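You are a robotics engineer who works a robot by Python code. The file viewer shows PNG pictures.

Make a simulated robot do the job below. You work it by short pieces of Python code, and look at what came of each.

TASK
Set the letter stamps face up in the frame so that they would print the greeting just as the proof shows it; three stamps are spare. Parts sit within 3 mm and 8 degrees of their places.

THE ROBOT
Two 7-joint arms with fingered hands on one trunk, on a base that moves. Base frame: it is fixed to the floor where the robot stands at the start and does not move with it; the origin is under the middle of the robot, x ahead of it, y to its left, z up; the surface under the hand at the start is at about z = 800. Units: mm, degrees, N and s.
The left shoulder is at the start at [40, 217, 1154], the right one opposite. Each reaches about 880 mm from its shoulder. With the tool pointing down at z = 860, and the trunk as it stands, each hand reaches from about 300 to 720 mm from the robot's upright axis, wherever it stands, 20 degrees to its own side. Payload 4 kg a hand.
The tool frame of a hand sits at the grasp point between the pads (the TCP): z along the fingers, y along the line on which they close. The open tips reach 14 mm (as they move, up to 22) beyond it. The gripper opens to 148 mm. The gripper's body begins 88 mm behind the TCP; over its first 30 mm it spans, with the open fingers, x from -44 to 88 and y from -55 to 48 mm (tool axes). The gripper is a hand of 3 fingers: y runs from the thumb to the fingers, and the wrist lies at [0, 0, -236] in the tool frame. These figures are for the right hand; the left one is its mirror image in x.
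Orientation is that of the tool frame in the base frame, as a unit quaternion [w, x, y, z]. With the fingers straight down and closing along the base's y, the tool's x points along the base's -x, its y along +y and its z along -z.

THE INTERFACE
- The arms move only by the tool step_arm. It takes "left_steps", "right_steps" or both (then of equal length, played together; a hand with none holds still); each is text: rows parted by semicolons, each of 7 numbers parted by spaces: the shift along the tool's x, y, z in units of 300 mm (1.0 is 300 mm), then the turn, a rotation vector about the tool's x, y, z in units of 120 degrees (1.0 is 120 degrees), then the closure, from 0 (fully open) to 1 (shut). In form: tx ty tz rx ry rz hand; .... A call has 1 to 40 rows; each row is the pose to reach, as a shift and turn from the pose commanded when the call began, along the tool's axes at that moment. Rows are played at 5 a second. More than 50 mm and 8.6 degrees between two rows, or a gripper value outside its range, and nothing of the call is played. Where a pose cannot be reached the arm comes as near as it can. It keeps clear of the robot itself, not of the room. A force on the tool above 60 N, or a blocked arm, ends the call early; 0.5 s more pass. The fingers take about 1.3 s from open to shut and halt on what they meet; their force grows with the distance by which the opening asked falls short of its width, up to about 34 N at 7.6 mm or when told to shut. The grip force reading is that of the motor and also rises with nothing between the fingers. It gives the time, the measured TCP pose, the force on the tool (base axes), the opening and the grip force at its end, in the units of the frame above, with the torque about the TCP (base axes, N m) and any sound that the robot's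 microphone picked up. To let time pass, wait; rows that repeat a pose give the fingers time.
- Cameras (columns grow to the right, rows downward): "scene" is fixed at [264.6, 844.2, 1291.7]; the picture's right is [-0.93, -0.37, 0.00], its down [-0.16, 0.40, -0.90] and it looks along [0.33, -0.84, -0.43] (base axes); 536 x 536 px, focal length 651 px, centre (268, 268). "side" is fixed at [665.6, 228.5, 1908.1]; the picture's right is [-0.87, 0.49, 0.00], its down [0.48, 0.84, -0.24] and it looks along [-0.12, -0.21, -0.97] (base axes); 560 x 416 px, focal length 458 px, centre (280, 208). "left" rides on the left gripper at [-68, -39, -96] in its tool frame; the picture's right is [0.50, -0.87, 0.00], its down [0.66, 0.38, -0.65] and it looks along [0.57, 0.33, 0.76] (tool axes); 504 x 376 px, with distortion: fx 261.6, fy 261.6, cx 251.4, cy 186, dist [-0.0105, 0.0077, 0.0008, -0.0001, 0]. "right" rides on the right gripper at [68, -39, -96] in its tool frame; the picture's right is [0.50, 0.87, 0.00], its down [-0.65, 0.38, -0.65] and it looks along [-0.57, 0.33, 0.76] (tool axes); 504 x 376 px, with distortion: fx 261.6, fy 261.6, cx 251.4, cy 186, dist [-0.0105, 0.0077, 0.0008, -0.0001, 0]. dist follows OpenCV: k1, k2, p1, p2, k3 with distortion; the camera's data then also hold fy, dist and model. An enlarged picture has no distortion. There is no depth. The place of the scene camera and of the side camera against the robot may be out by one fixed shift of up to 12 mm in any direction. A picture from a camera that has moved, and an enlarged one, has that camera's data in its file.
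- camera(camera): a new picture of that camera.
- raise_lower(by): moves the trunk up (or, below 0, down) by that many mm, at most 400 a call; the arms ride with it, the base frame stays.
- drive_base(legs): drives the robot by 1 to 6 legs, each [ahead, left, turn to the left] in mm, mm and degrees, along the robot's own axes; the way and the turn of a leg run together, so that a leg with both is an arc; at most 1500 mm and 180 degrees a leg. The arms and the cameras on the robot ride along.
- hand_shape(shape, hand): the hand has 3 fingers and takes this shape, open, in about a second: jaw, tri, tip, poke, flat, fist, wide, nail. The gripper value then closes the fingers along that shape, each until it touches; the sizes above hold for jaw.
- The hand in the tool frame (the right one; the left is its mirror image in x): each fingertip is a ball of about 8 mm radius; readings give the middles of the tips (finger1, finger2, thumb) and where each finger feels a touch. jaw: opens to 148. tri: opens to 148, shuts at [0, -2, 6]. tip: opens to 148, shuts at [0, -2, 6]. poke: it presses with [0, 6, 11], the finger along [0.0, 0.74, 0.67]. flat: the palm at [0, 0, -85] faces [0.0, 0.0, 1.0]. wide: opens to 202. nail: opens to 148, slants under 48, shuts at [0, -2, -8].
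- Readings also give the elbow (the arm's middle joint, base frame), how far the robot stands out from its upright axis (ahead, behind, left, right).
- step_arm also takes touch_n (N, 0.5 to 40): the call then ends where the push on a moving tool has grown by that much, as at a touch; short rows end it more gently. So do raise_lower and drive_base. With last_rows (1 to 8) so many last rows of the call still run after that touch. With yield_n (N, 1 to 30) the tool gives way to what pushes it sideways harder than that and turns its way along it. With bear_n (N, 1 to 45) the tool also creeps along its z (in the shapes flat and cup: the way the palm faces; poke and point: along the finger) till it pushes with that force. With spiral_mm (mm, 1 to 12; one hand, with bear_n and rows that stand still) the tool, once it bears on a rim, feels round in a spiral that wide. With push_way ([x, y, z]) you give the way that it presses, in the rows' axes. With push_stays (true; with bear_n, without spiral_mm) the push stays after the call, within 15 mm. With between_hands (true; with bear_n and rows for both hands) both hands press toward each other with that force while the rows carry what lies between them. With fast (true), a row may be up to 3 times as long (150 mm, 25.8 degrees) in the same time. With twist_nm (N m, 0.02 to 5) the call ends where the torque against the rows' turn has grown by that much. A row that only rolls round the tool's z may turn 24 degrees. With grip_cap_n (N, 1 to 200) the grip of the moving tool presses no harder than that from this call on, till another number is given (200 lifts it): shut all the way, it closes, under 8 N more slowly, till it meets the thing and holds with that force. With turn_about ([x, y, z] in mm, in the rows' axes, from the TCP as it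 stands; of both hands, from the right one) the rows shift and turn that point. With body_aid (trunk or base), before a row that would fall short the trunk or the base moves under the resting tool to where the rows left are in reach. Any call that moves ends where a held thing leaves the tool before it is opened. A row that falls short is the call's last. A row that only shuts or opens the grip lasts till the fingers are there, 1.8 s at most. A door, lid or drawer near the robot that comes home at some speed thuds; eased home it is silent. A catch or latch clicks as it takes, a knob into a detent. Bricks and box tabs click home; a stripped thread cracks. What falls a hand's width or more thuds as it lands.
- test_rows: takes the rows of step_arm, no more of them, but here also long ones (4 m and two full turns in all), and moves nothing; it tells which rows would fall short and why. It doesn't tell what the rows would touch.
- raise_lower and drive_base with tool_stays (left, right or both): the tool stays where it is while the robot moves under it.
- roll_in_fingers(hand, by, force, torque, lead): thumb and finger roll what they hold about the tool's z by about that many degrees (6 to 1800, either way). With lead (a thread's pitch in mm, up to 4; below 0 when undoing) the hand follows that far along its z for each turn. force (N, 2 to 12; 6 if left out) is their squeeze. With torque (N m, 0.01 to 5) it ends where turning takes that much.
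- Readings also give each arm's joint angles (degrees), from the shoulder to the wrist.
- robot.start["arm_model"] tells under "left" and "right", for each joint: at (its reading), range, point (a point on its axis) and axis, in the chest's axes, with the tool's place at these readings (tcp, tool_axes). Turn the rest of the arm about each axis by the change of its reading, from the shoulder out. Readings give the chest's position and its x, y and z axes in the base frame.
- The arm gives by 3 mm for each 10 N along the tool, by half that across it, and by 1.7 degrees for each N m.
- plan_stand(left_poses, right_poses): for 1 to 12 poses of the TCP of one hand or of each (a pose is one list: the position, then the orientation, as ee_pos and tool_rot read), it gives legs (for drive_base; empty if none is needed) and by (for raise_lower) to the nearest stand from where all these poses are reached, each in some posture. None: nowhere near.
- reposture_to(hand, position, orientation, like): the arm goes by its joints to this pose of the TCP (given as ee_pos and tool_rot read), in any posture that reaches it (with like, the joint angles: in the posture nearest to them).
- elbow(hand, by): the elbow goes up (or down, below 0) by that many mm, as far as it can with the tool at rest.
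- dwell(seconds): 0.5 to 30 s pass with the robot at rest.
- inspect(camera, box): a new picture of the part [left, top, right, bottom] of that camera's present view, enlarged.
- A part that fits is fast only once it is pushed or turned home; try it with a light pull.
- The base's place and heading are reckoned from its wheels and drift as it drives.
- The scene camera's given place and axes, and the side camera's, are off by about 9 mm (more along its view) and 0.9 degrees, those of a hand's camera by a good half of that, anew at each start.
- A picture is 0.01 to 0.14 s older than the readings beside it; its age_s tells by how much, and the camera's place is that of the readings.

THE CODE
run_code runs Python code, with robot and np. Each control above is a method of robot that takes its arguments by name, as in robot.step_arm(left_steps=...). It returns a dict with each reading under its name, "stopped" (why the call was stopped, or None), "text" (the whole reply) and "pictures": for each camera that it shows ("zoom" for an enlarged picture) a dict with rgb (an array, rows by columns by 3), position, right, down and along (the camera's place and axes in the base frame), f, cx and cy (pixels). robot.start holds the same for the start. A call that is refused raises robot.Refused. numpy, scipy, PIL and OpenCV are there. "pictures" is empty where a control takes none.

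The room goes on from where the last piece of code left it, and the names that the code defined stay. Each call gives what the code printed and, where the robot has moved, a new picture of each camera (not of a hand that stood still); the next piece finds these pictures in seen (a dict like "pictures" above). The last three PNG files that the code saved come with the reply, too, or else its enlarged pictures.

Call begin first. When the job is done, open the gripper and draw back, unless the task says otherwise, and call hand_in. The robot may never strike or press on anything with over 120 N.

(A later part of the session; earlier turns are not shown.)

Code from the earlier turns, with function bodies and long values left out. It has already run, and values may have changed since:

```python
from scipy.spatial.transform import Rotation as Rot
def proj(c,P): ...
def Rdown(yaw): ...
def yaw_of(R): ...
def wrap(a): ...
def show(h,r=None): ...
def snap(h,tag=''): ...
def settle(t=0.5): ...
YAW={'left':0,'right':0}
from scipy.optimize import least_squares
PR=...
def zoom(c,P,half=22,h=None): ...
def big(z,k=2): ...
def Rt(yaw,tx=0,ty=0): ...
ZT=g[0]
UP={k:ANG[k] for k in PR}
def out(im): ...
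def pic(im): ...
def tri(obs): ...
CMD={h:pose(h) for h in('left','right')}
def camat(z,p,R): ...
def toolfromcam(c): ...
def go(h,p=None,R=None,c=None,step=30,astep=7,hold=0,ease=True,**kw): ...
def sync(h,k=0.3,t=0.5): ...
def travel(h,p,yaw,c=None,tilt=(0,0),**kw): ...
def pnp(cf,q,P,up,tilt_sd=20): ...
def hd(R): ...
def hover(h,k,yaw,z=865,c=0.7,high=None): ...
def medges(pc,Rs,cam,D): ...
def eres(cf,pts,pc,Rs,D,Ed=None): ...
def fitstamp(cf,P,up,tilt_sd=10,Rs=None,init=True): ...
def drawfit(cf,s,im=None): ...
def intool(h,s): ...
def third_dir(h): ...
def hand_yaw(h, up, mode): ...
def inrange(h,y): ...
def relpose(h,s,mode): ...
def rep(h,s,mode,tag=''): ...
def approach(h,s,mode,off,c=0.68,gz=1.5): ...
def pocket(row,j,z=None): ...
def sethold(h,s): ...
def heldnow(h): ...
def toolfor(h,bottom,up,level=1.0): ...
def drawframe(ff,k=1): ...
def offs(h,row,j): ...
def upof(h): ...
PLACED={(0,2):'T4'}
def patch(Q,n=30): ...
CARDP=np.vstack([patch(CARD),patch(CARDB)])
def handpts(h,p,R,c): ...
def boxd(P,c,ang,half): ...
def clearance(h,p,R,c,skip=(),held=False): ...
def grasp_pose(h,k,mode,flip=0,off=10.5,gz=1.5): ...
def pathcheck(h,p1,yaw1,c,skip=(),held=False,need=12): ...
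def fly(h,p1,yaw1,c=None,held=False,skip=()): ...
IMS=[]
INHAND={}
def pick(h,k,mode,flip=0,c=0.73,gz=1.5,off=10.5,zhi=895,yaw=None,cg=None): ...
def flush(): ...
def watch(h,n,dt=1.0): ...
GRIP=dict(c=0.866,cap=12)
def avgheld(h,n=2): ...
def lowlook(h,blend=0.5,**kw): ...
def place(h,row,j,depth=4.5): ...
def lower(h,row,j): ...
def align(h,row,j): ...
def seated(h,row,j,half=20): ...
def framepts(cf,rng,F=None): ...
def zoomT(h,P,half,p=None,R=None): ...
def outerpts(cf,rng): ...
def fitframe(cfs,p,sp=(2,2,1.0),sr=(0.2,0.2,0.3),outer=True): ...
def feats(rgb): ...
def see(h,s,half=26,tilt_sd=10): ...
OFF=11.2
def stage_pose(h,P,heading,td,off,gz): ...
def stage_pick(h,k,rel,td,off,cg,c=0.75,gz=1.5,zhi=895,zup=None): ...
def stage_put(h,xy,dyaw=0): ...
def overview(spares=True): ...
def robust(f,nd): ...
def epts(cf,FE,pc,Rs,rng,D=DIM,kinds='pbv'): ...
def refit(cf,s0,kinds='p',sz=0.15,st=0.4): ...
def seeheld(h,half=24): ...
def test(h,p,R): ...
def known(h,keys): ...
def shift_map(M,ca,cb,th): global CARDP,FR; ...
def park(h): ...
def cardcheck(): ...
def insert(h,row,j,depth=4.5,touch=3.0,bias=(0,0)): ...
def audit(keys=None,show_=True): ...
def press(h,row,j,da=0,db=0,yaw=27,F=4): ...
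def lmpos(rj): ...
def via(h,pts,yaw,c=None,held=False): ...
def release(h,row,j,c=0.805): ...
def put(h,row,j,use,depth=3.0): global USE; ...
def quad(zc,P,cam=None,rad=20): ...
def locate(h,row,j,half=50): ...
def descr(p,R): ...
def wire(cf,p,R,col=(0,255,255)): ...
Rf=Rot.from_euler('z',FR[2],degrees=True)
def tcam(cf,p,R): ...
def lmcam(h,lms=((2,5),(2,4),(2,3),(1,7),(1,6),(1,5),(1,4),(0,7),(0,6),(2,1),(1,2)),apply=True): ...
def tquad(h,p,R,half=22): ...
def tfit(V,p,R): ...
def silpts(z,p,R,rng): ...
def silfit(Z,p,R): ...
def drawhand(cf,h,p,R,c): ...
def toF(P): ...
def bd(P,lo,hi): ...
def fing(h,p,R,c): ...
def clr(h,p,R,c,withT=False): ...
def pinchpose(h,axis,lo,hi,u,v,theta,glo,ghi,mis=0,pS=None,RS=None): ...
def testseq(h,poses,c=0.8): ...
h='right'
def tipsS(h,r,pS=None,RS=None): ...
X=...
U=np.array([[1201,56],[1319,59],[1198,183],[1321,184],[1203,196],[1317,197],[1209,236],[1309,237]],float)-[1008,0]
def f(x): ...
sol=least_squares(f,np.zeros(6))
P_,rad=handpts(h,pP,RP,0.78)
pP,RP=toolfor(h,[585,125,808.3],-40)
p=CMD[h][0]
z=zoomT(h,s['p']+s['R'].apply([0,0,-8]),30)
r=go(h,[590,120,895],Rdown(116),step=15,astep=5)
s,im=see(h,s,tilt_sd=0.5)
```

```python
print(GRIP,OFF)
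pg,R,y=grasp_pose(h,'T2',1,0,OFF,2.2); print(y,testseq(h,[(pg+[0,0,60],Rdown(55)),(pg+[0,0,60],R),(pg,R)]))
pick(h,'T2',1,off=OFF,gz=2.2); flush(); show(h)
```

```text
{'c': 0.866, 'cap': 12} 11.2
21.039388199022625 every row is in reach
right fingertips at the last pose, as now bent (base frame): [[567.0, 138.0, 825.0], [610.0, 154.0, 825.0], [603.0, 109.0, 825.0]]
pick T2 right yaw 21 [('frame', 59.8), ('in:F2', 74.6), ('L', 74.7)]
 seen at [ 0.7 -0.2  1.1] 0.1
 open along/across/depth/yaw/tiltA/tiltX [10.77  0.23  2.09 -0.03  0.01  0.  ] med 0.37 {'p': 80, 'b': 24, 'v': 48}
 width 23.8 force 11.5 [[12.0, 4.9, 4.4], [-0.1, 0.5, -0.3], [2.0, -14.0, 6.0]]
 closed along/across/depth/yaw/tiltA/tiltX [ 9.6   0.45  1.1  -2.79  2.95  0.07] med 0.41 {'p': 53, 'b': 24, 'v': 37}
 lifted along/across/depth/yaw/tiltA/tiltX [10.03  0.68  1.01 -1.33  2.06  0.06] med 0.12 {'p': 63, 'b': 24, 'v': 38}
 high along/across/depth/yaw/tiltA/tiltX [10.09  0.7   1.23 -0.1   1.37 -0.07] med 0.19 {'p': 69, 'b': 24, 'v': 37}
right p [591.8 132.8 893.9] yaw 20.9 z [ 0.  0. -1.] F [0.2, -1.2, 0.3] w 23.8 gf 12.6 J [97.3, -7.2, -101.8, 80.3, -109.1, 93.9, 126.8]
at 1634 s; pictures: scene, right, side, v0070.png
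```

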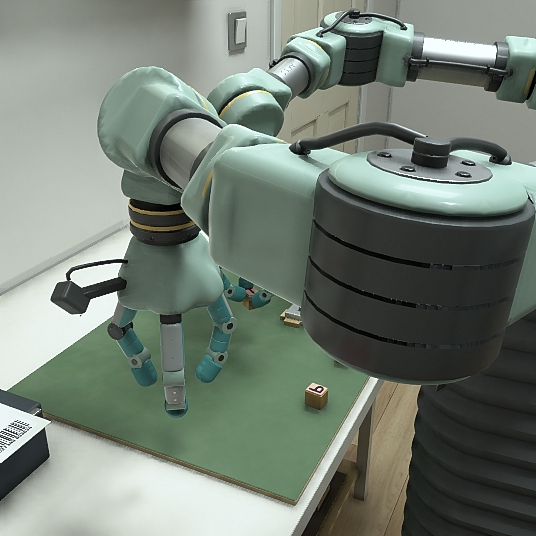

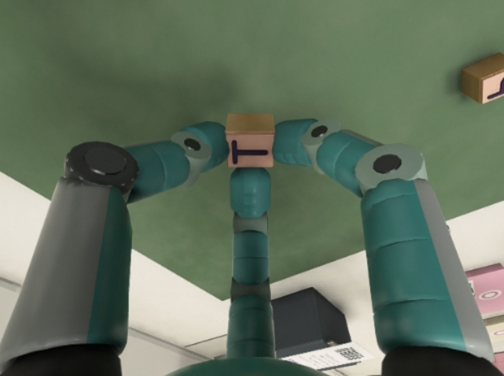

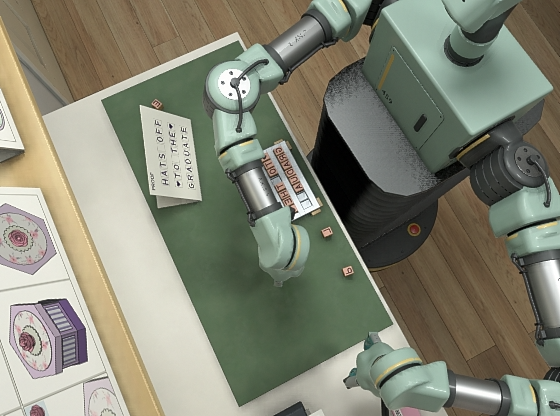

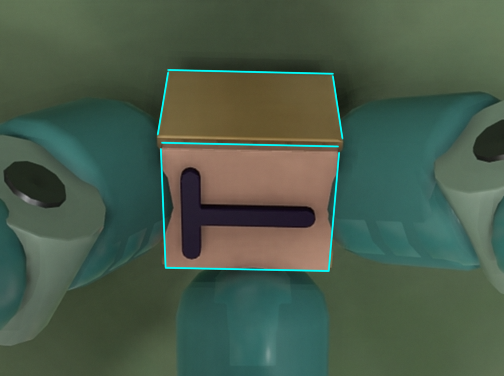

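```python
USE=[(2,5),(2,4),(1,5),(1,4)]
try:
    align(h,2,6); insert(h,2,6,3.0,touch=4.0,bias=(0,-0.15))
finally: USE=[]
r=settle(); print(r['right_mean force'],r.get('right_touch')); s=heldnow(h); tipsS(h,r,s['p'],s['R']); flush()
```

```text
carried along/across/depth/yaw/tiltA/tiltX [10.14  0.63  1.16 -0.06  1.42 -0.14] med 0.11 {'p': 68, 'b': 24, 'v': 36}
 frame [-0.51 -0.19 -0.79 -0.03  0.01  0.09] {'lm': 4, 'pts': 15, 'res': 0.11} 0.0
 low [-0.1  0.5 -0.2  0.7  0.2 -1. ] 67 {'lm': 4, 'pts': 13, 'res': 0.11} off [ 0.33  1.31  3.57 -0.59  0.17 -0.49]
 low [-0.2  0.1 -0.   0.2  0.3 -0.3] 62 {'lm': 4, 'pts': 13, 'res': 0.14} off [ 0.05  0.39  3.53 -0.18  0.17 -0.13]
 in: [-0.6  0.4 -4.1 -0.2 -0.1 -0.8]  [1.2 0.4 0.4] slip [ 0.1  0.1 -0.2  0.9 -0.4 -0.1] 
[0.92, -0.22, 0.0] [[12.9, 4.7, 4.2], [-0.9, -3.1, 0.0], [1.5, -15.4, 5.5]]
 tips in stamp [[-16.8, -0.4, -4.0], [0.7, 16.5, 0.4], [15.6, 0.4, -3.7]]  in frame [[-56.4, 53.5, 13.3], [-38.9, 70.3, 18.0], [-24.1, 54.2, 13.7]]
at 1646 s; pictures: scene, right, side, v0071.png
```

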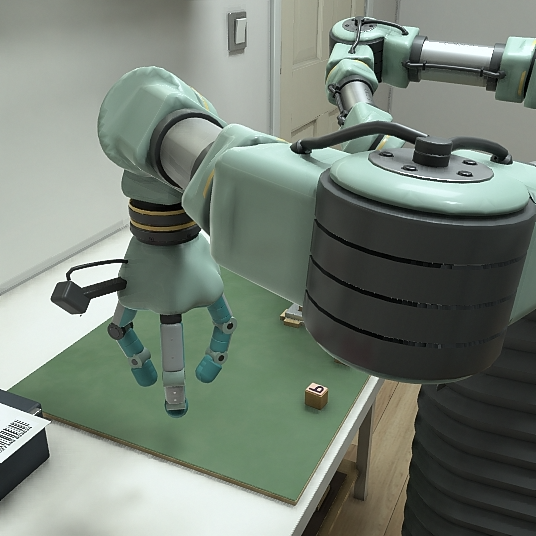

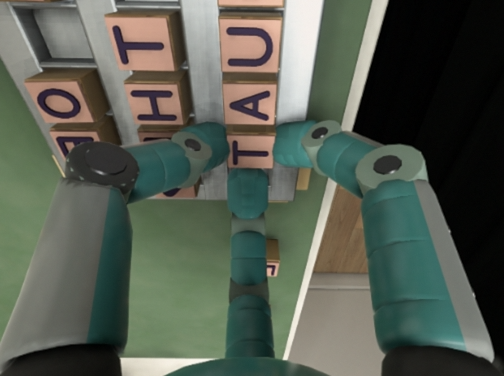

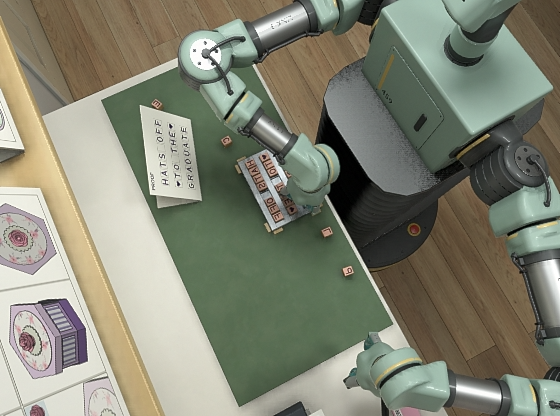

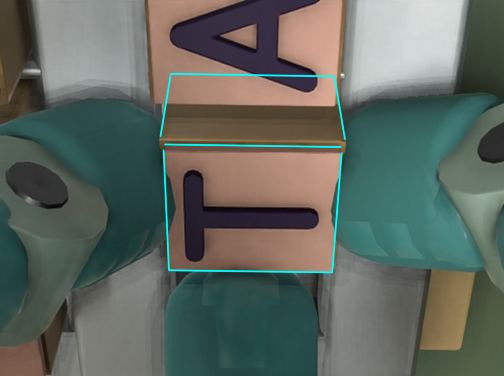

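```python
def peek(tag,row,j):
    r=settle(); o,im=seated(h,row,j,24); IMS.append(im); p,R=CMD[h]
    W=toF(p+R.apply(np.array(r[h+'_fingertips']))); T=r.get(h+'_touch') or []
    print(tag,'F',r[h+'_mean force'],'tips',W.round(1).tolist(),'touch',[None if t is None else toF(p+R.apply(t)).round(1).tolist() for t in T],'seat',None if o is None else o.round(1)); return o,T
go(h,c=0.797,hold=2); o,T=peek('open',2,6); flush()
```

```text
open F [-0.9, 0.54, 0.07] tips [[-59.0, 53.8, 13.0], [-38.3, 73.3, 17.5], [-20.9, 52.6, 14.5]] touch [None, None, [-12.6, 52.2, 16.1]] seat [-1.  -1.1 17.  -1.  -2.7 -4.1  0.2]
at 1648 s; pictures: scene, right, side, v0072.png
```

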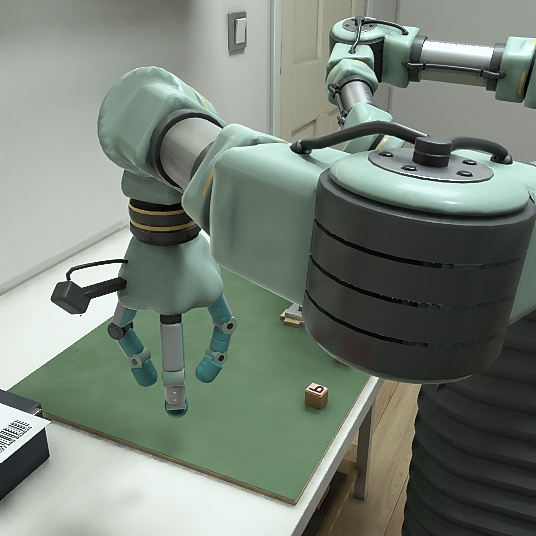

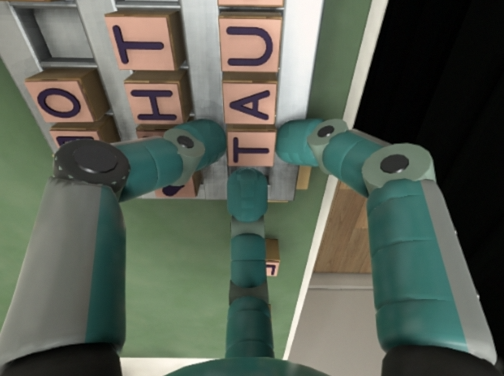

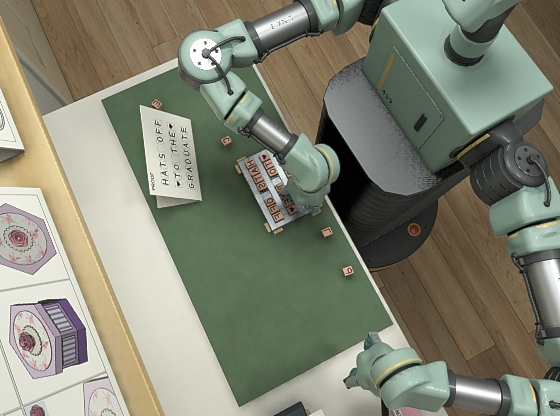

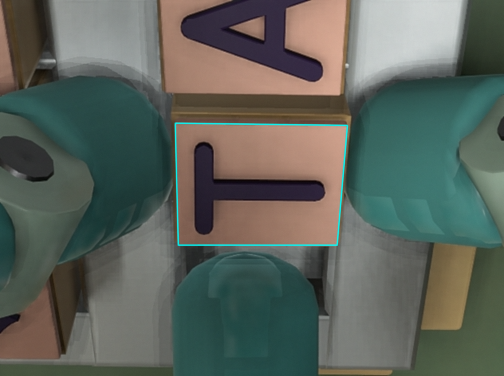

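```python
go(h,CMD[h][0]+Rf.apply([-1.9,0.6,0]),c=0.77,hold=2); o,T=peek('wider',2,6); flush()
```

```text
wider F [-0.85, 0.54, 0.48] tips [[-62.2, 52.0, 12.3], [-40.7, 75.6, 17.7], [-20.3, 51.7, 14.3]] touch [None, None, [-11.2, 50.5, 17.6]] seat [-0.4  0.5 15.   0.2  0.1 -0.3  0.1]
at 1649 s; pictures: scene, side, v0073.png
```

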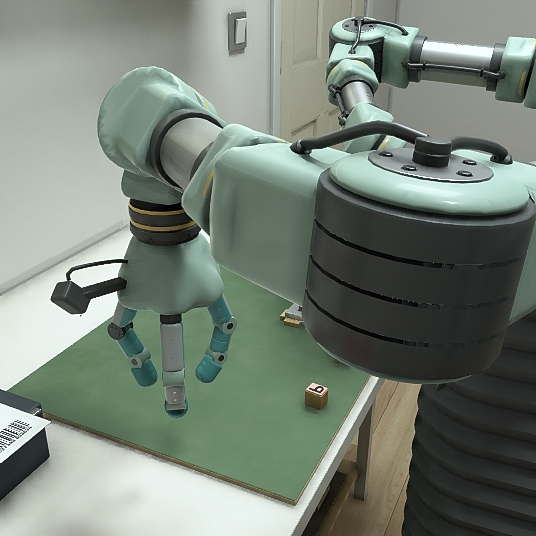

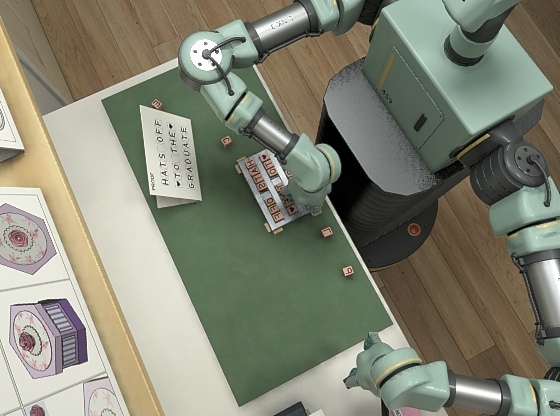

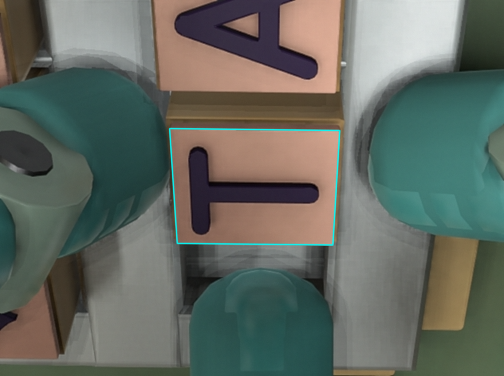

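```python
def rise(row,j):
    for dz in(1.5,1.5,2,3):
        go(h,CMD[h][0]+[0,0,dz],step=1); o,T=peek('up',row,j)
        if o is None or abs(o[2]-15.3)>1.3 or abs(o[4:6]).max()>3: raise RuntimeError('stamp moved')
    go(h,CMD[h][0]+[0,0,16],step=5); k=INHAND.pop(h); PLACED[row,j]=k
    p=CMD[h][0]; go(h,[p[0],p[1],895],Rdown(yaw_of(CMD[h][1])),c=0.6,step=15); settle(); lmcam(h)
    for rj in((row,j),(1,j),(row,j-1)):
        o,im=seated(h,*rj); IMS.append(im); print(' seated',rj,PLACED[rj],o if o is None else o.round(1))
try: rise(2,6)
finally: flush()
```

```text
up F [-0.16, -0.24, 0.18] tips [[-64.1, 52.0, 14.5], [-42.7, 88.7, 13.8], [-21.4, 51.8, 15.1]] touch [None, None, [-11.6, 51.4, 16.4]] seat [-1.1  0.4 14.6  0.1  0.1 -0.2  0.1]
up F [-0.01, 0.44, 0.35] tips [[-64.1, 52.0, 16.0], [-42.3, 89.6, 14.5], [-20.5, 51.6, 16.3]] touch [] seat [-0.6  0.7 14.2  0.1 -0.  -0.2  0.1]
up F [0.14, -0.12, 0.29] tips [[-64.1, 52.0, 18.0], [-42.3, 89.6, 16.5], [-20.5, 51.6, 18.3]] touch [] seat [-1.1  0.5 14.7  0.3  0.3 -0.1  0. ]
up F [0.1, -0.07, 0.02] tips [[-64.1, 52.0, 21.0], [-42.3, 89.6, 19.5], [-20.5, 51.6, 21.3]] touch [] seat [-0.7  0.1 14.9  0.2  0.2 -0.1  0.1]
 lm 3 [-0.12 -0.48  0.53  0.03 -0.04 -0.1 ] rms 0.17
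 seated (2, 6) T2 [-0.4  0.2 15.1  0.1  0.1  0.3  0.1]
 seated (1, 6) E1 [ 0.3 -0.4 15.4  0.  -0.4 -0.2  0.2]
 seated (2, 5) A3 [ 0.3 -0.3 15.3  0.1  0.2 -0.   0.1]
at 1659 s; pictures: scene, right, side, v0074.png
```

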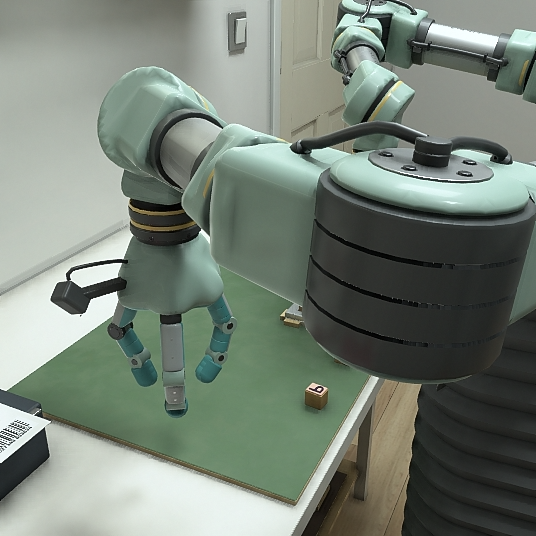

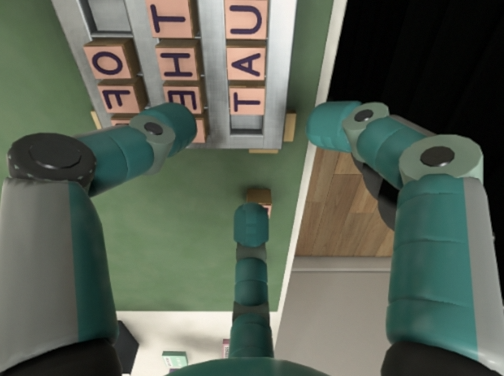

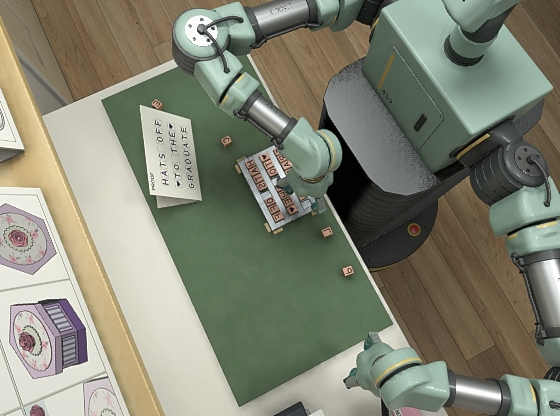

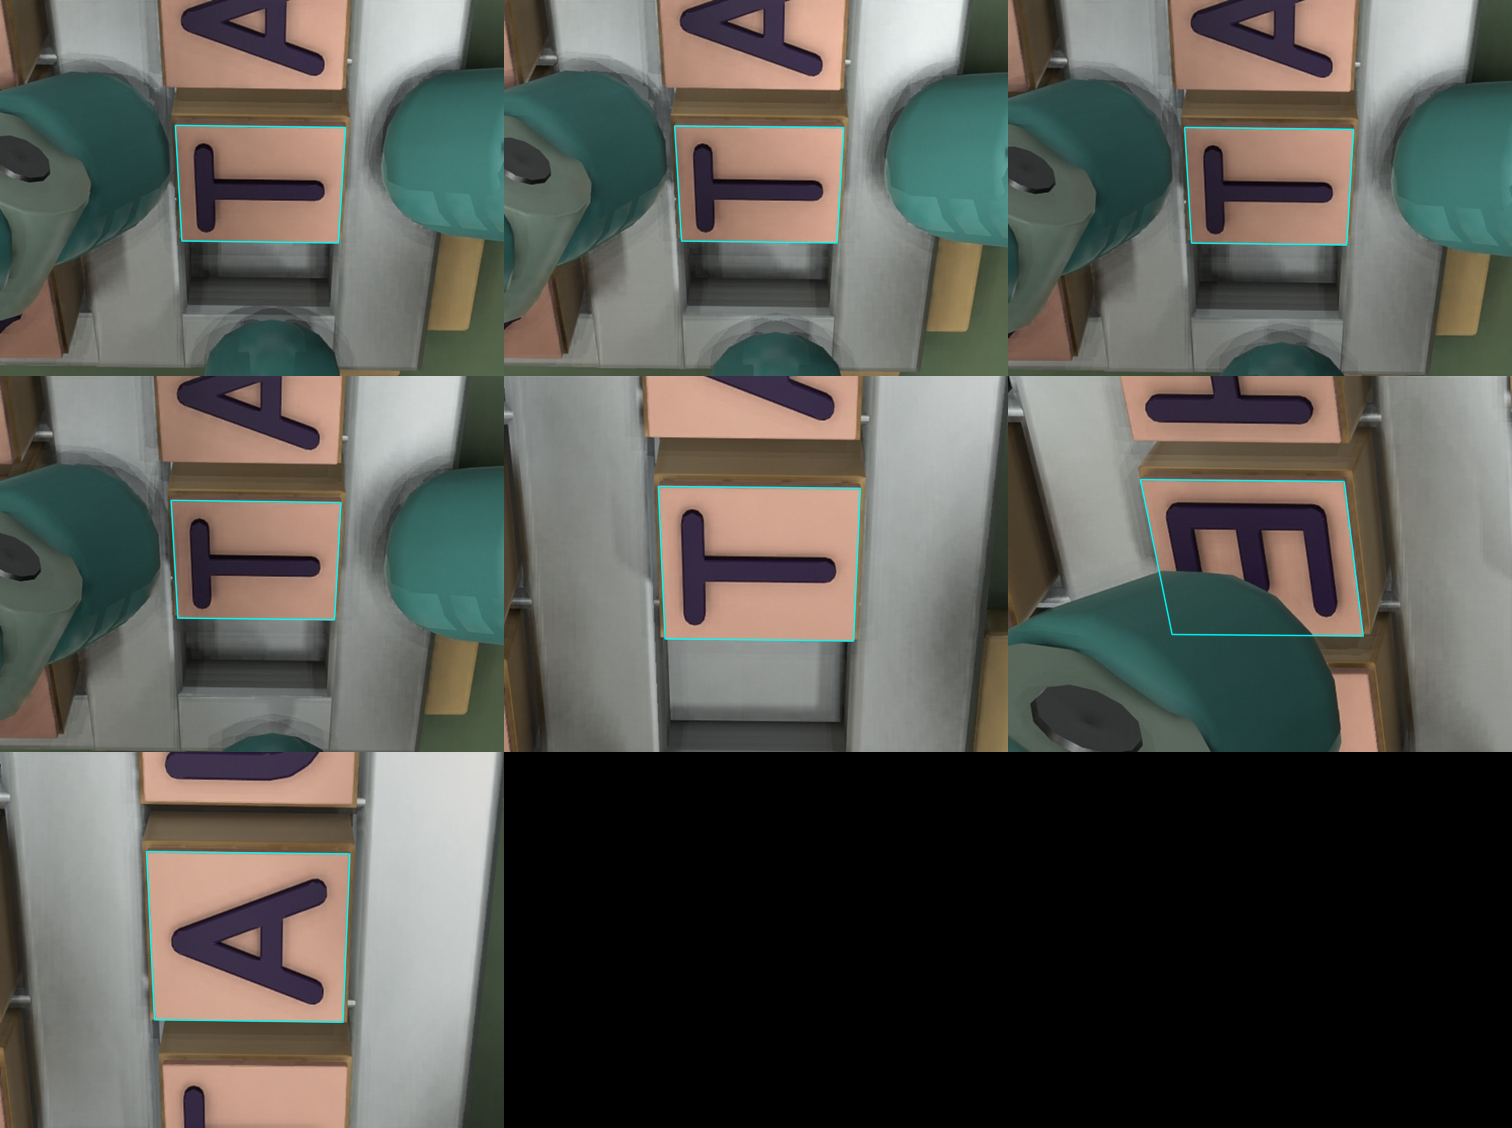

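```python
fly(h,[560,-400,930],40,c=0.75); audit([(2,6),(2,5),(1,6),(1,7)],show_=False)
print(PR,UP['E2'])
pg,R,y=grasp_pose(h,'E2',1,0,OFF,2.2); print(pg,y)
for c_ in(0.73,0.75,0.77,0.866):
    print(c_,[clearance(h,pg+[0,0,dz],R,c_,['E2'])[0] for dz in(0,10,20,28,45,63)])
for d in([-30,-30,30],[-40,0,30],[0,-40,30],[-60,-30,60]):
    print(d,clearance(h,pg+d,R,0.75,['E2'])[0])
print(testseq(h,[(pg+[-40,-30,60],R),(pg+[0,0,28],R),(pg,R)]))
c=snap('side'); z=zoom(c,[670,-360,830],75); pic(big(z,2)['rgb']); cardcheck()
```

```text
(1, 6) E1 [-0.  -0.5] yaw -0.0 L 21.44 W 16.91 q 0.8
(1, 7) V1 [-0.1 -0.4] yaw 0.5 L 21.39 W 16.93 q 0.9
(2, 5) A3 [ 0.1 -0.4] yaw -0.0 L 21.21 W 16.79 q 0.8
(2, 6) T2 [-0.6  0. ] yaw 0.2 L 21.18 W 16.84 q 0.9
{'P': (np.float64(458.99849690468443), np.float64(216.85749546294514)), 'L': (np.float64(453.45441125103014), np.float64(112.85281499992189)), 'C': (np.float64(552.5780299657575), np.float64(-213.66130601546814)), 'E2': (np.float64(660.0104959481445), np.float64(-390.32404879561886))} -68.2497540937136
[ 670.41 -386.17  831.98] -8.249754093713605
0.73 [('card', 7.8), ('card', 8.1), ('card', 11.6), ('card', 13.1), ('card', 15.2), ('card', 14.7)]
0.75 [('card', 7.8), ('card', 8.1), ('card', 11.6), ('card', 13.0), ('card', 15.0), ('card', 14.4)]
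0.77 [('card', 7.8), ('card', 8.1), ('card', 11.6), ('card', 12.9), ('card', 14.8), ('card', 14.0)]
0.866 [('card', 7.8), ('card', 8.1), ('card', 11.6), ('card', 12.6), ('card', 13.9), ('card', 12.7)]
[-30, -30, 30] ('card', 37.9)
[-40, 0, 30] ('card', 10.1)
[0, -40, 30] ('card', 49.3)
[-60, -30, 60] ('card', 47.5)
every row is in reach
right fingertips at the last pose, as now bent (base frame): [[650.0, -370.0, 826.0], [696.0, -377.0, 826.0], [667.0, -413.0, 826.0]]
at 1664 s; pictures: scene, right, side, v0075.png
```

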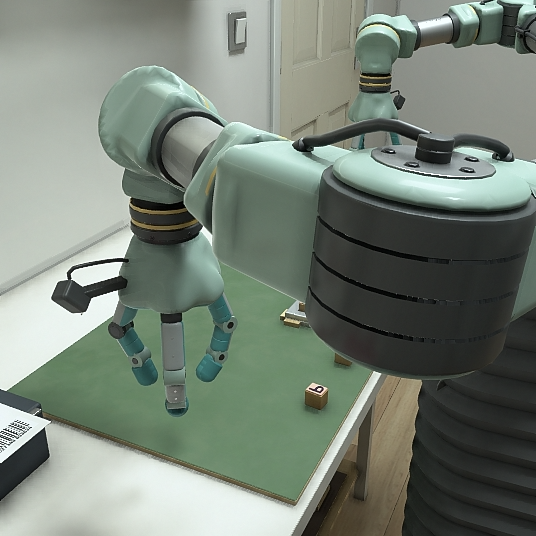

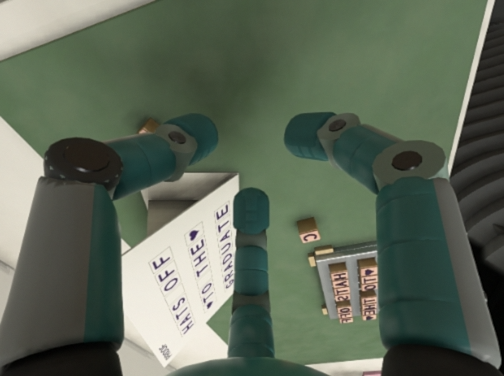

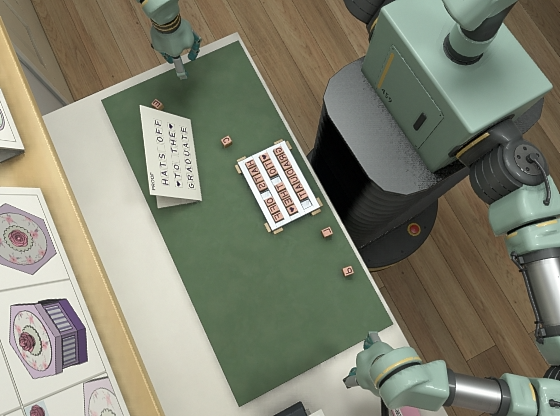

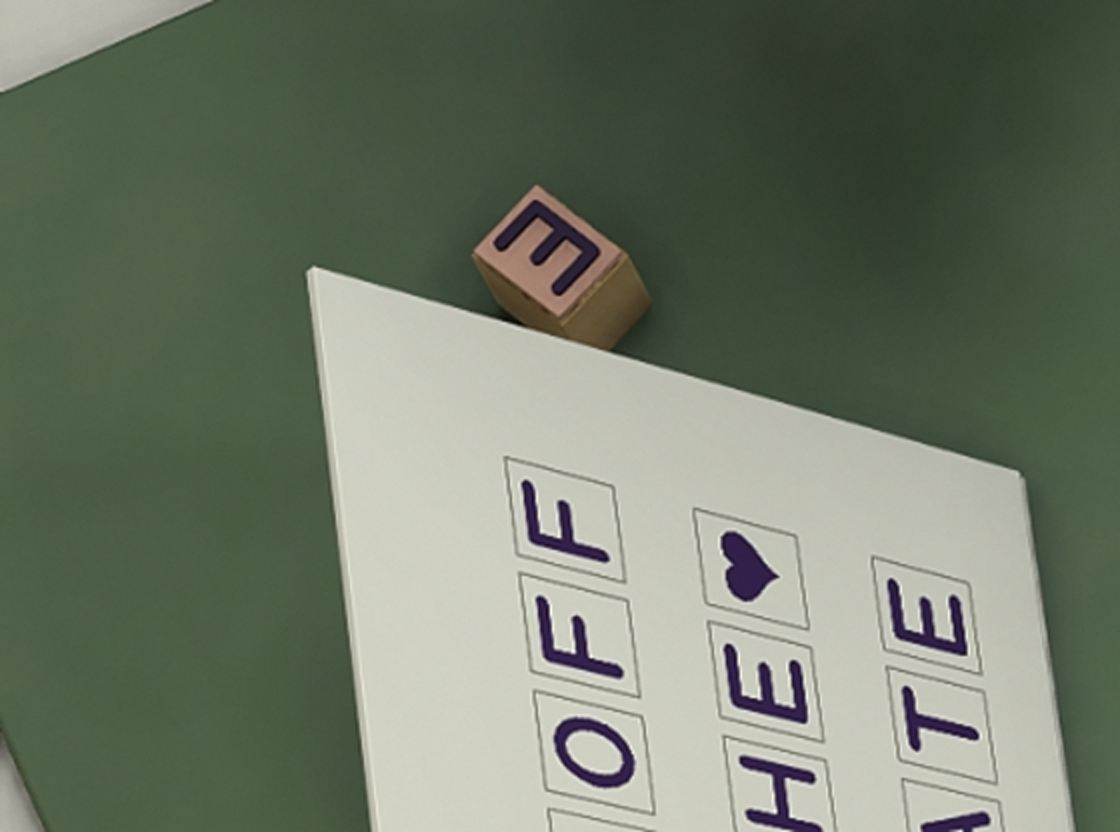

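```python
def cardclr(h,p,R,c):
    Q=R.inv().apply(CARDP-p); dr=np.hypot(Q[:,0],Q[:,1])-52; dz=np.maximum(Q[:,2]+84,-240-Q[:,2])
    d=np.hypot(np.maximum(dr,0),np.maximum(dz,0))+np.minimum(np.maximum(dr,dz),0)
    return round(float(d.min()),1),clearance(h,p,R,c,['E2'])[0]
def leanpose(P,up,t1,t2=0,off=11.2,gz=1.5):
    R=Rdown(hand_yaw(h,up,1)); td=R.apply(third_dir(h)); ax=np.cross(td,[0,0,1.]); piv=np.array(P)+[0,0,gz-6]; p=np.array(P)+td*off+[0,0,gz]
    Rl=Rot.from_rotvec(np.radians(t1)*ax+np.radians(t2)*td); return piv+Rl.apply(p-piv),Rl*R
PE=[*PR['E2'],ZT]
for t1 in(0,8,12,16,20):
    for t2 in(0,5,-5):
        p,R=leanpose(PE,UP['E2'],t1,t2); print(t1,t2,p.round(0),R.apply([0,0,-1]).round(2),[cardclr(h,p+[0,0,dz],R,0.75) for dz in(0,25)])
```

```text
0 0 [ 670. -386.  831.] [0. 0. 1.] [(-8.1, ('card', 7.7)), (14.3, ('card', 12.5))]
0 5 [ 671. -387.  831.] [ 0.03 -0.08  1.  ] [(-3.4, ('card', 13.5)), (16.6, ('card', 19.2))]
0 -5 [ 670. -386.  831.] [-0.03  0.08  1.  ] [(-12.2, ('card', -1.0)), (11.8, ('card', 5.9))]
8 0 [ 670. -387.  833.] [-0.13 -0.05  0.99] [(2.1, ('card', 11.3)), (21.7, ('card', 12.0))]
8 5 [ 670. -387.  833.] [-0.1  -0.13  0.99] [(7.0, ('card', 18.9)), (24.3, ('card', 18.1))]
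8 -5 [ 669. -386.  833.] [-0.16  0.03  0.99] [(-1.2, ('card', 4.4)), (19.9, ('card', 5.6))]
12 0 [ 669. -387.  833.] [-0.19 -0.08  0.98] [(8.9, ('card', 15.4)), (26.4, ('card', 12.2))]
12 5 [ 669. -387.  833.] [-0.16 -0.16  0.97] [(13.4, ('card', 21.1)), (29.2, ('card', 18.1))]
12 -5 [ 669. -386.  833.] [-0.22  0.    0.97] [(5.5, ('card', 9.5)), (24.3, ('card', 6.3))]
16 0 [ 668. -387.  834.] [-0.26 -0.1   0.96] [(15.9, ('card', 18.9)), (31.7, ('card', 12.9))]
16 5 [ 669. -388.  834.] [-0.22 -0.18  0.96] [(20.0, ('card', 22.2)), (34.6, ('card', 18.2))]
16 -5 [ 668. -386.  834.] [-0.29 -0.02  0.96] [(12.8, ('card', 12.9)), (29.5, ('card', 7.7))]
20 0 [ 668. -387.  835.] [-0.32 -0.13  0.94] [(23.0, ('card', 20.6)), (37.4, ('card', 13.8))]
20 5 [ 668. -388.  835.] [-0.29 -0.21  0.94] [(26.8, ('card', 23.1)), (40.3, ('card', 18.6))]
20 -5 [ 668. -387.  835.] [-0.35 -0.05  0.94] [(20.1, ('card', 14.7)), (35.3, ('card', 8.8))]
at 1664 s; pictures: none, as the robot has not moved
```

```python
IMS.clear()
pE,RE=leanpose(PE,UP['E2'],18,3); wE=RE.apply([0,0,-1])
way=[pE+[-55,-35,55],pE+wE*26+[0,-3,0],pE,pE+[0,0,4],pE+[-25,-15,5],pE+[-60,-15,5]]
for a,b in zip(way[:-1],way[1:]): print([cardclr(h,a+(b-a)*f,RE,0.75) for f in(0,0.5,1)])
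t=testseq(h,[(w,RE) for w in way]); print(t); assert 'every row' in t
via(h,[way[0]+[0,0,10]],-8,c=0.75)
r=go(h,way[0],RE,astep=5); sync(h); r=go(h,way[1],RE,step=6,touch_n=2); print(r['stopped']); sync(h)
s=dict(p=np.array(PE),R=Rot.from_euler('z',UP['E2'],degrees=True)); s,im=see(h,s,tilt_sd=0.5); IMS.append(im); print(s['p']-PE,hd(s['R']),s['med'],s['n']); flush()
```

```text
[(104.6, ('card', 62.2)), (73.5, ('card', 39.5)), (42.7, ('card', 22.8))]
[(42.7, ('card', 22.8)), (31.3, ('card', 23.2)), (21.7, ('card', 21.8))]
[(21.7, ('card', 21.8)), (22.5, ('card', 21.8)), (23.1, ('card', 21.6))]
[(23.1, ('card', 21.6)), (36.6, ('card', 28.8)), (50.0, ('card', 35.6))]
[(50.0, ('card', 35.6)), (62.1, ('card', 38.3)), (74.6, ('card', 43.3))]
every row is in reach
right fingertips at the last pose, as now bent (base frame): [[590.0, -385.0, 830.0], [634.0, -392.0, 842.0], [608.0, -428.0, 828.0]]
  via [ 613. -422.  899.] ('card', 52.4) every row is in reach
None
[-0.46  0.07  1.07] -68.33890481398012 0.1033456877362478 {'p': 96, 'b': 23, 'v': 48}
at 1673 s; pictures: scene, right, side, v0076.png
```

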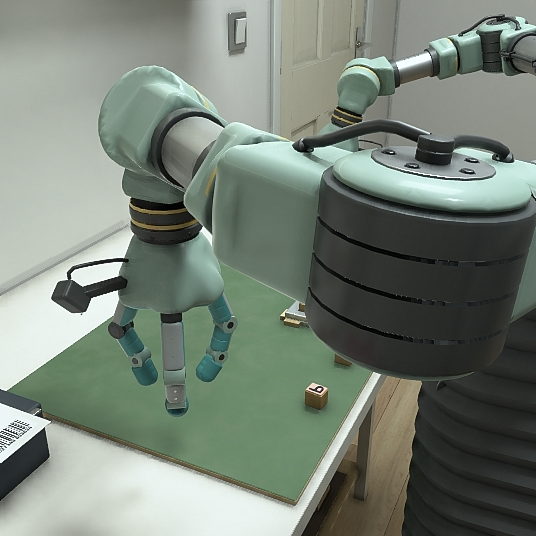

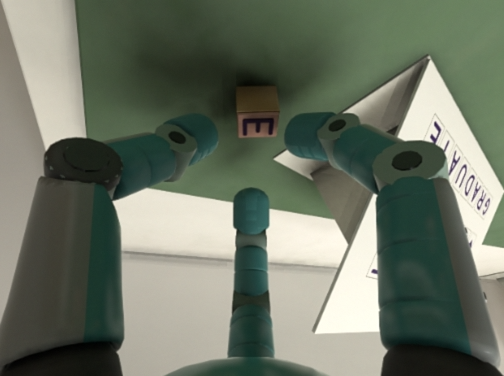

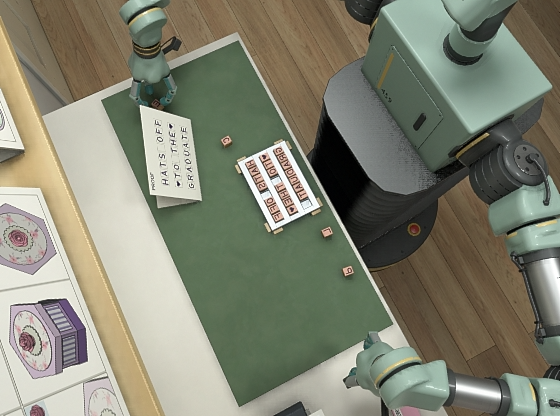

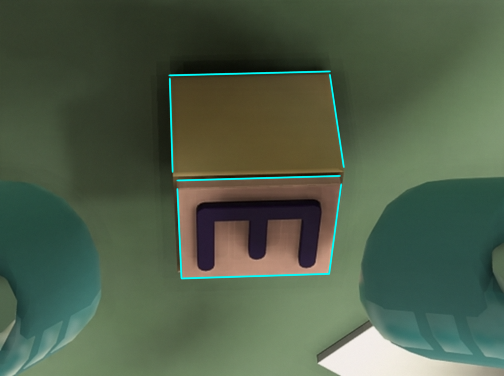

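```python
pE,RE=leanpose(s['p'],hd(s['R']),18,3,off=10.5,gz=0.5)
go(h,pE+wE*22,RE,hold=1); r=go(h,pE,RE,step=3,touch_n=2); print(r['stopped']); r=settle(); print(r['right_mean force'],r.get('right_touch'))
assert not r.get('right_touch')
s,im=see(h,s,tilt_sd=0.5); IMS.append(im); tipsS(h,r,s['p'],s['R']); sethold(h,s)
go(h,c=0.866,grip_cap_n=10); r=settle(1.5); print(r['right_gripper_width'],r['right_grip_force'],r.get('right_touch'),r['right_mean force']); tipsS(h,r,s['p'],s['R'])
go(h,CMD[h][0]+[0,0,4],step=2); r=settle(); s0=heldnow(h); z=zoomT(h,s0['p']-[0,0,6],26); s=fitstamp(z,s0['p'],hd(s0['R']),20,init=False); IMS.append(drawfit(z,s))
print(r['right_grip_force'],s['p']-s0['p'],wrap(hd(s['R'])-hd(s0['R'])),s['R'].apply([0,0,1])[:2]*57.3,s['n'],s['med']); flush()
```

```text
None
[0.4, -0.56, -0.4] None
 tips in stamp [[-22.2, -3.4, -5.1], [1.1, 35.3, 6.1], [23.5, -3.5, -7.1]]  in frame [[169.4, -311.9, 3.1], [214.3, -317.1, 14.1], [188.3, -353.6, 1.0]]
23.9 9.2 [[13.6, 3.6, 5.0], [-2.1, 0.9, 0.8], [3.1, -14.9, 4.7]] [0.02, 0.02, -0.03]
 tips in stamp [[-15.8, 0.7, -3.4], [0.9, 17.0, 5.1], [17.9, -0.3, -4.8]]  in frame [[175.7, -316.1, 4.8], [197.5, -324.5, 13.2], [188.9, -347.2, 3.3]]
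9.7 [ 0.73 -0.96  1.35] -0.2820735779386325 [-2.   -2.19] {'p': 77, 'b': 24, 'v': 27} 0.237594574069709
at 1681 s; pictures: scene, right, side, v0077.png
```

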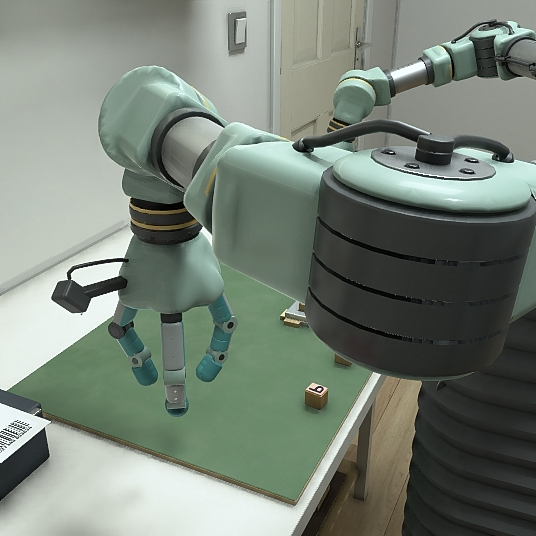

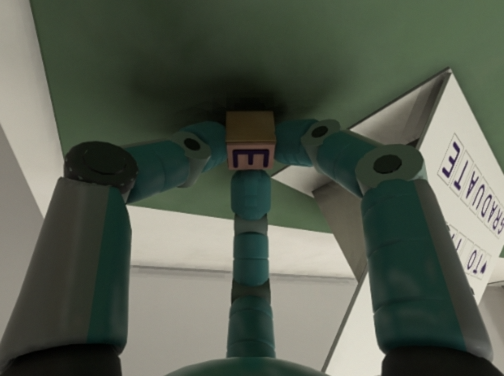

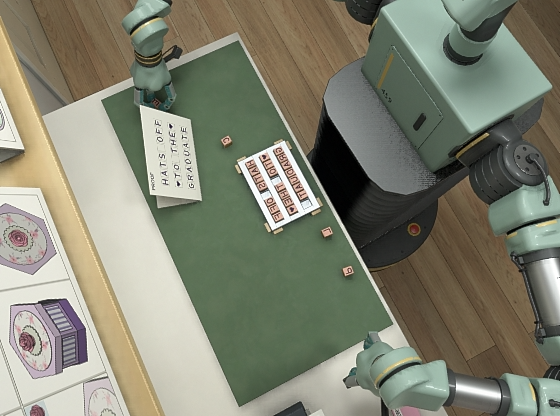

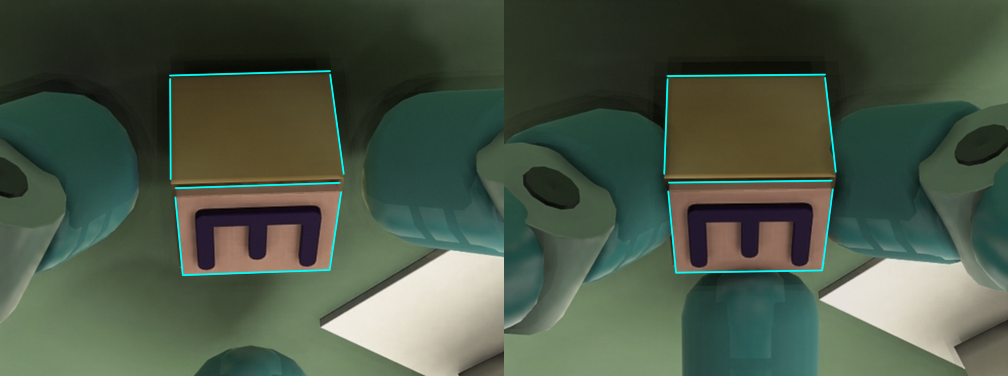

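```python
sethold(h,s)
p=CMD[h][0]; r=go(h,p+[-25,-15,2],step=5,touch_n=3); assert not r['stopped']
pP,RP=toolfor(h,[580,-402,808.3],-45); print(cardclr(h,pP,RP,0.72),test(h,pP,RP))
r=go(h,pP+[0,0,8],RP,step=8,astep=4,touch_n=3); assert not r['stopped']; sync(h)
r=go(h,pP+[0,0,-1.5],RP,step=1,touch_n=1.5); print(r['stopped'],CMD[h][0]-pP)
s=heldnow(h); go(h,c=0.73,hold=2); r=settle(); print(r.get('right_touch'))
go(h,CMD[h][0]+[0,0,30],step=7); go(h,[588,-396,895],Rdown(15),step=12,astep=5); YAW[h]=15; sync(h)
s['p'][2]=ZT; s,im=see(h,s,tilt_sd=0.5); IMS.append(im); PR['E2']=tuple(s['p'][:2]); UP['E2']=hd(s['R']); print(s['p'],UP['E2'],s['med'],s['n'])
pg,R,y=grasp_pose(h,'E2',1,0,OFF,2.2); print(y,cardclr(h,pg,R,0.73)); flush()
```

```text
(79.1, ('card', 34.4)) every row is in reach
stopped in row 12 (right hand): the force on the tool changed by as much as was asked; the commanded pose now lies on the row's line, as far along as the tool got [0.   0.08 0.24]
None
[ 579.62 -400.95  830.24] -45.58127032916182 0.21865707677244806 {'p': 63, 'b': 24, 'v': 48}
14.41872967083819 (50.6, ('card', 20.8))
at 1696 s; pictures: scene, right, side, v0078.png
```

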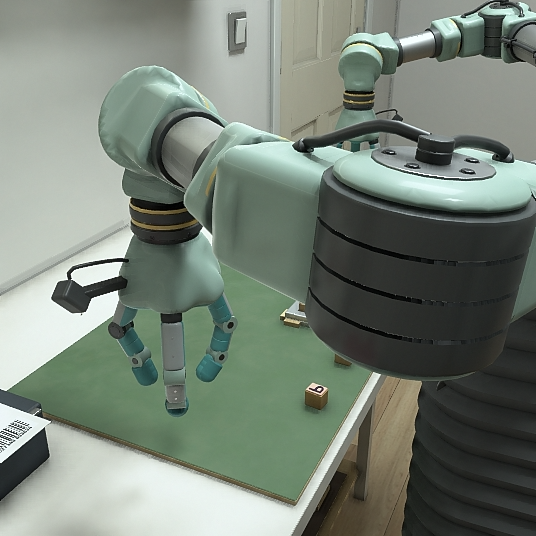

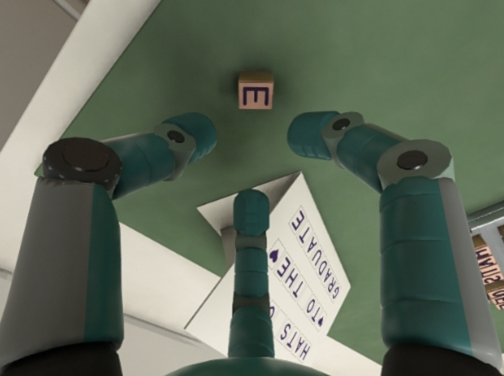

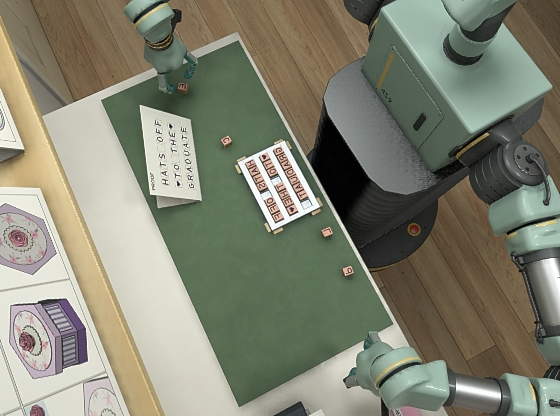

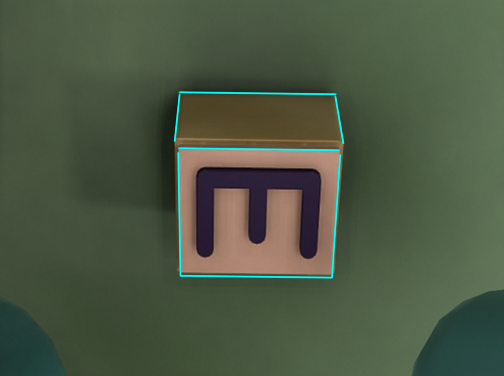

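```python
pick(h,'E2',1,off=OFF,gz=2.2)
via(h,[[500,-370,905]],30,held=True); via(h,[[480,-60,905]],57,held=True)
USE=[(2,6),(2,5),(2,4),(1,5),(1,4)]
try:
    align(h,2,7); insert(h,2,7,3.3,touch=4.0,bias=(0.1,-0.15))
finally: USE=[]; flush()
r=settle(); print(r['right_mean force'],r.get('right_touch')); s=heldnow(h); tipsS(h,r,s['p'],s['R'])
```

```text
pick E2 right yaw 14 [('card', 20.8), ('C', 139.3), ('frame', 209.4)]
 seen at [ 1.1 -0.4  0.8] 0.2
 open along/across/depth/yaw/tiltA/tiltX [11.19  0.58  2.2   0.22  0.01 -0.  ] med 0.10 {'p': 72, 'b': 24, 'v': 48}
 width 21.9 force 8.0 [[13.4, 4.9, 5.2], [-0.5, -0.7, 0.6], [2.6, -14.0, 6.1]]
 closed along/across/depth/yaw/tiltA/tiltX [ 9.72  0.18  1.19 -0.75  2.01  0.42] med 0.12 {'p': 57, 'b': 24, 'v': 37}
 lifted along/across/depth/yaw/tiltA/tiltX [10.26  0.33  1.27  0.55  3.42  0.12] med 0.09 {'p': 61, 'b': 24, 'v': 38}
 high along/across/depth/yaw/tiltA/tiltX [10.08  0.2   1.32  0.11  3.76  0.07] med 0.10 {'p': 68, 'b': 24, 'v': 39}
  via [ 500 -370  905] ('card', 50.6) every row is in reach
  via [480 -60 905] ('in:V2', 36.4) every row is in reach
 carried along/across/depth/yaw/tiltA/tiltX [ 9.47 -0.09  1.93 -1.74  3.12 -0.13] med 0.11 {'p': 73, 'b': 24, 'v': 39}
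 frame [-0.32  0.11  0.05 -0.05 -0.03 -0.  ] {'lm': 3, 'pts': 9, 'res': 0.23} 0.0
 low [-0.3 -0.3 -0.  -0.3  0.3  1.3] 70 {'lm': 3, 'pts': 9, 'res': 0.19} off [-0.3  -0.53  3.38  0.96  0.22  0.21]
 low [ 0.2  0.1 -0.1  0.6 -0.2 -0.3] 68 {'lm': 3, 'pts': 9, 'res': 0.18} off [-0.02  0.42  3.19 -0.02 -0.12 -0.43]
 low [-0.2  0.9  0.1  1.2 -0.5 -2.2] 67 {'lm': 3, 'pts': 9, 'res': 0.18} off [-0.1   1.19  3.1  -1.45 -0.34 -0.86]
 low [-0.1 -0.7  0.  -0.6 -0.1  2.4] 53 {'lm': 3, 'pts': 10, 'res': 0.24} off [-0.34 -0.52  2.84  1.55 -0.1   0.46]
 low [ 0.2 -0.5 -0.2 -0.8 -0.2  1.1] 58 {'lm': 3, 'pts': 9, 'res': 0.22} off [ 0.1  -1.08  2.35  0.79 -0.18  0.58]
 low [-0.   0.6 -0.1  0.6  0.2 -1.2] 72 {'lm': 3, 'pts': 9, 'res': 0.17} off [-0.45  0.36  3.33 -0.95  0.15 -0.44]
 in: [-0.1 -0.9 -3.7 -0.3 -0.1  0.8]  [-0.3  0.3  0.1] slip [-0.2 -0.1 -0.5 -1.7 -0.3  1. ] 
[0.09, 0.19, -0.54] [[14.2, 5.1, 6.5], None, [2.4, -14.4, 6.6]]
 tips in stamp [[-17.4, 1.0, -3.3], [-0.9, 22.2, -2.2], [16.9, 0.6, -2.8]]  in frame [[-56.6, 75.7, 14.4], [-40.0, 96.8, 15.3], [-22.2, 75.1, 15.1]]
at 1738 s; pictures: scene, right, side, v0079.png
```

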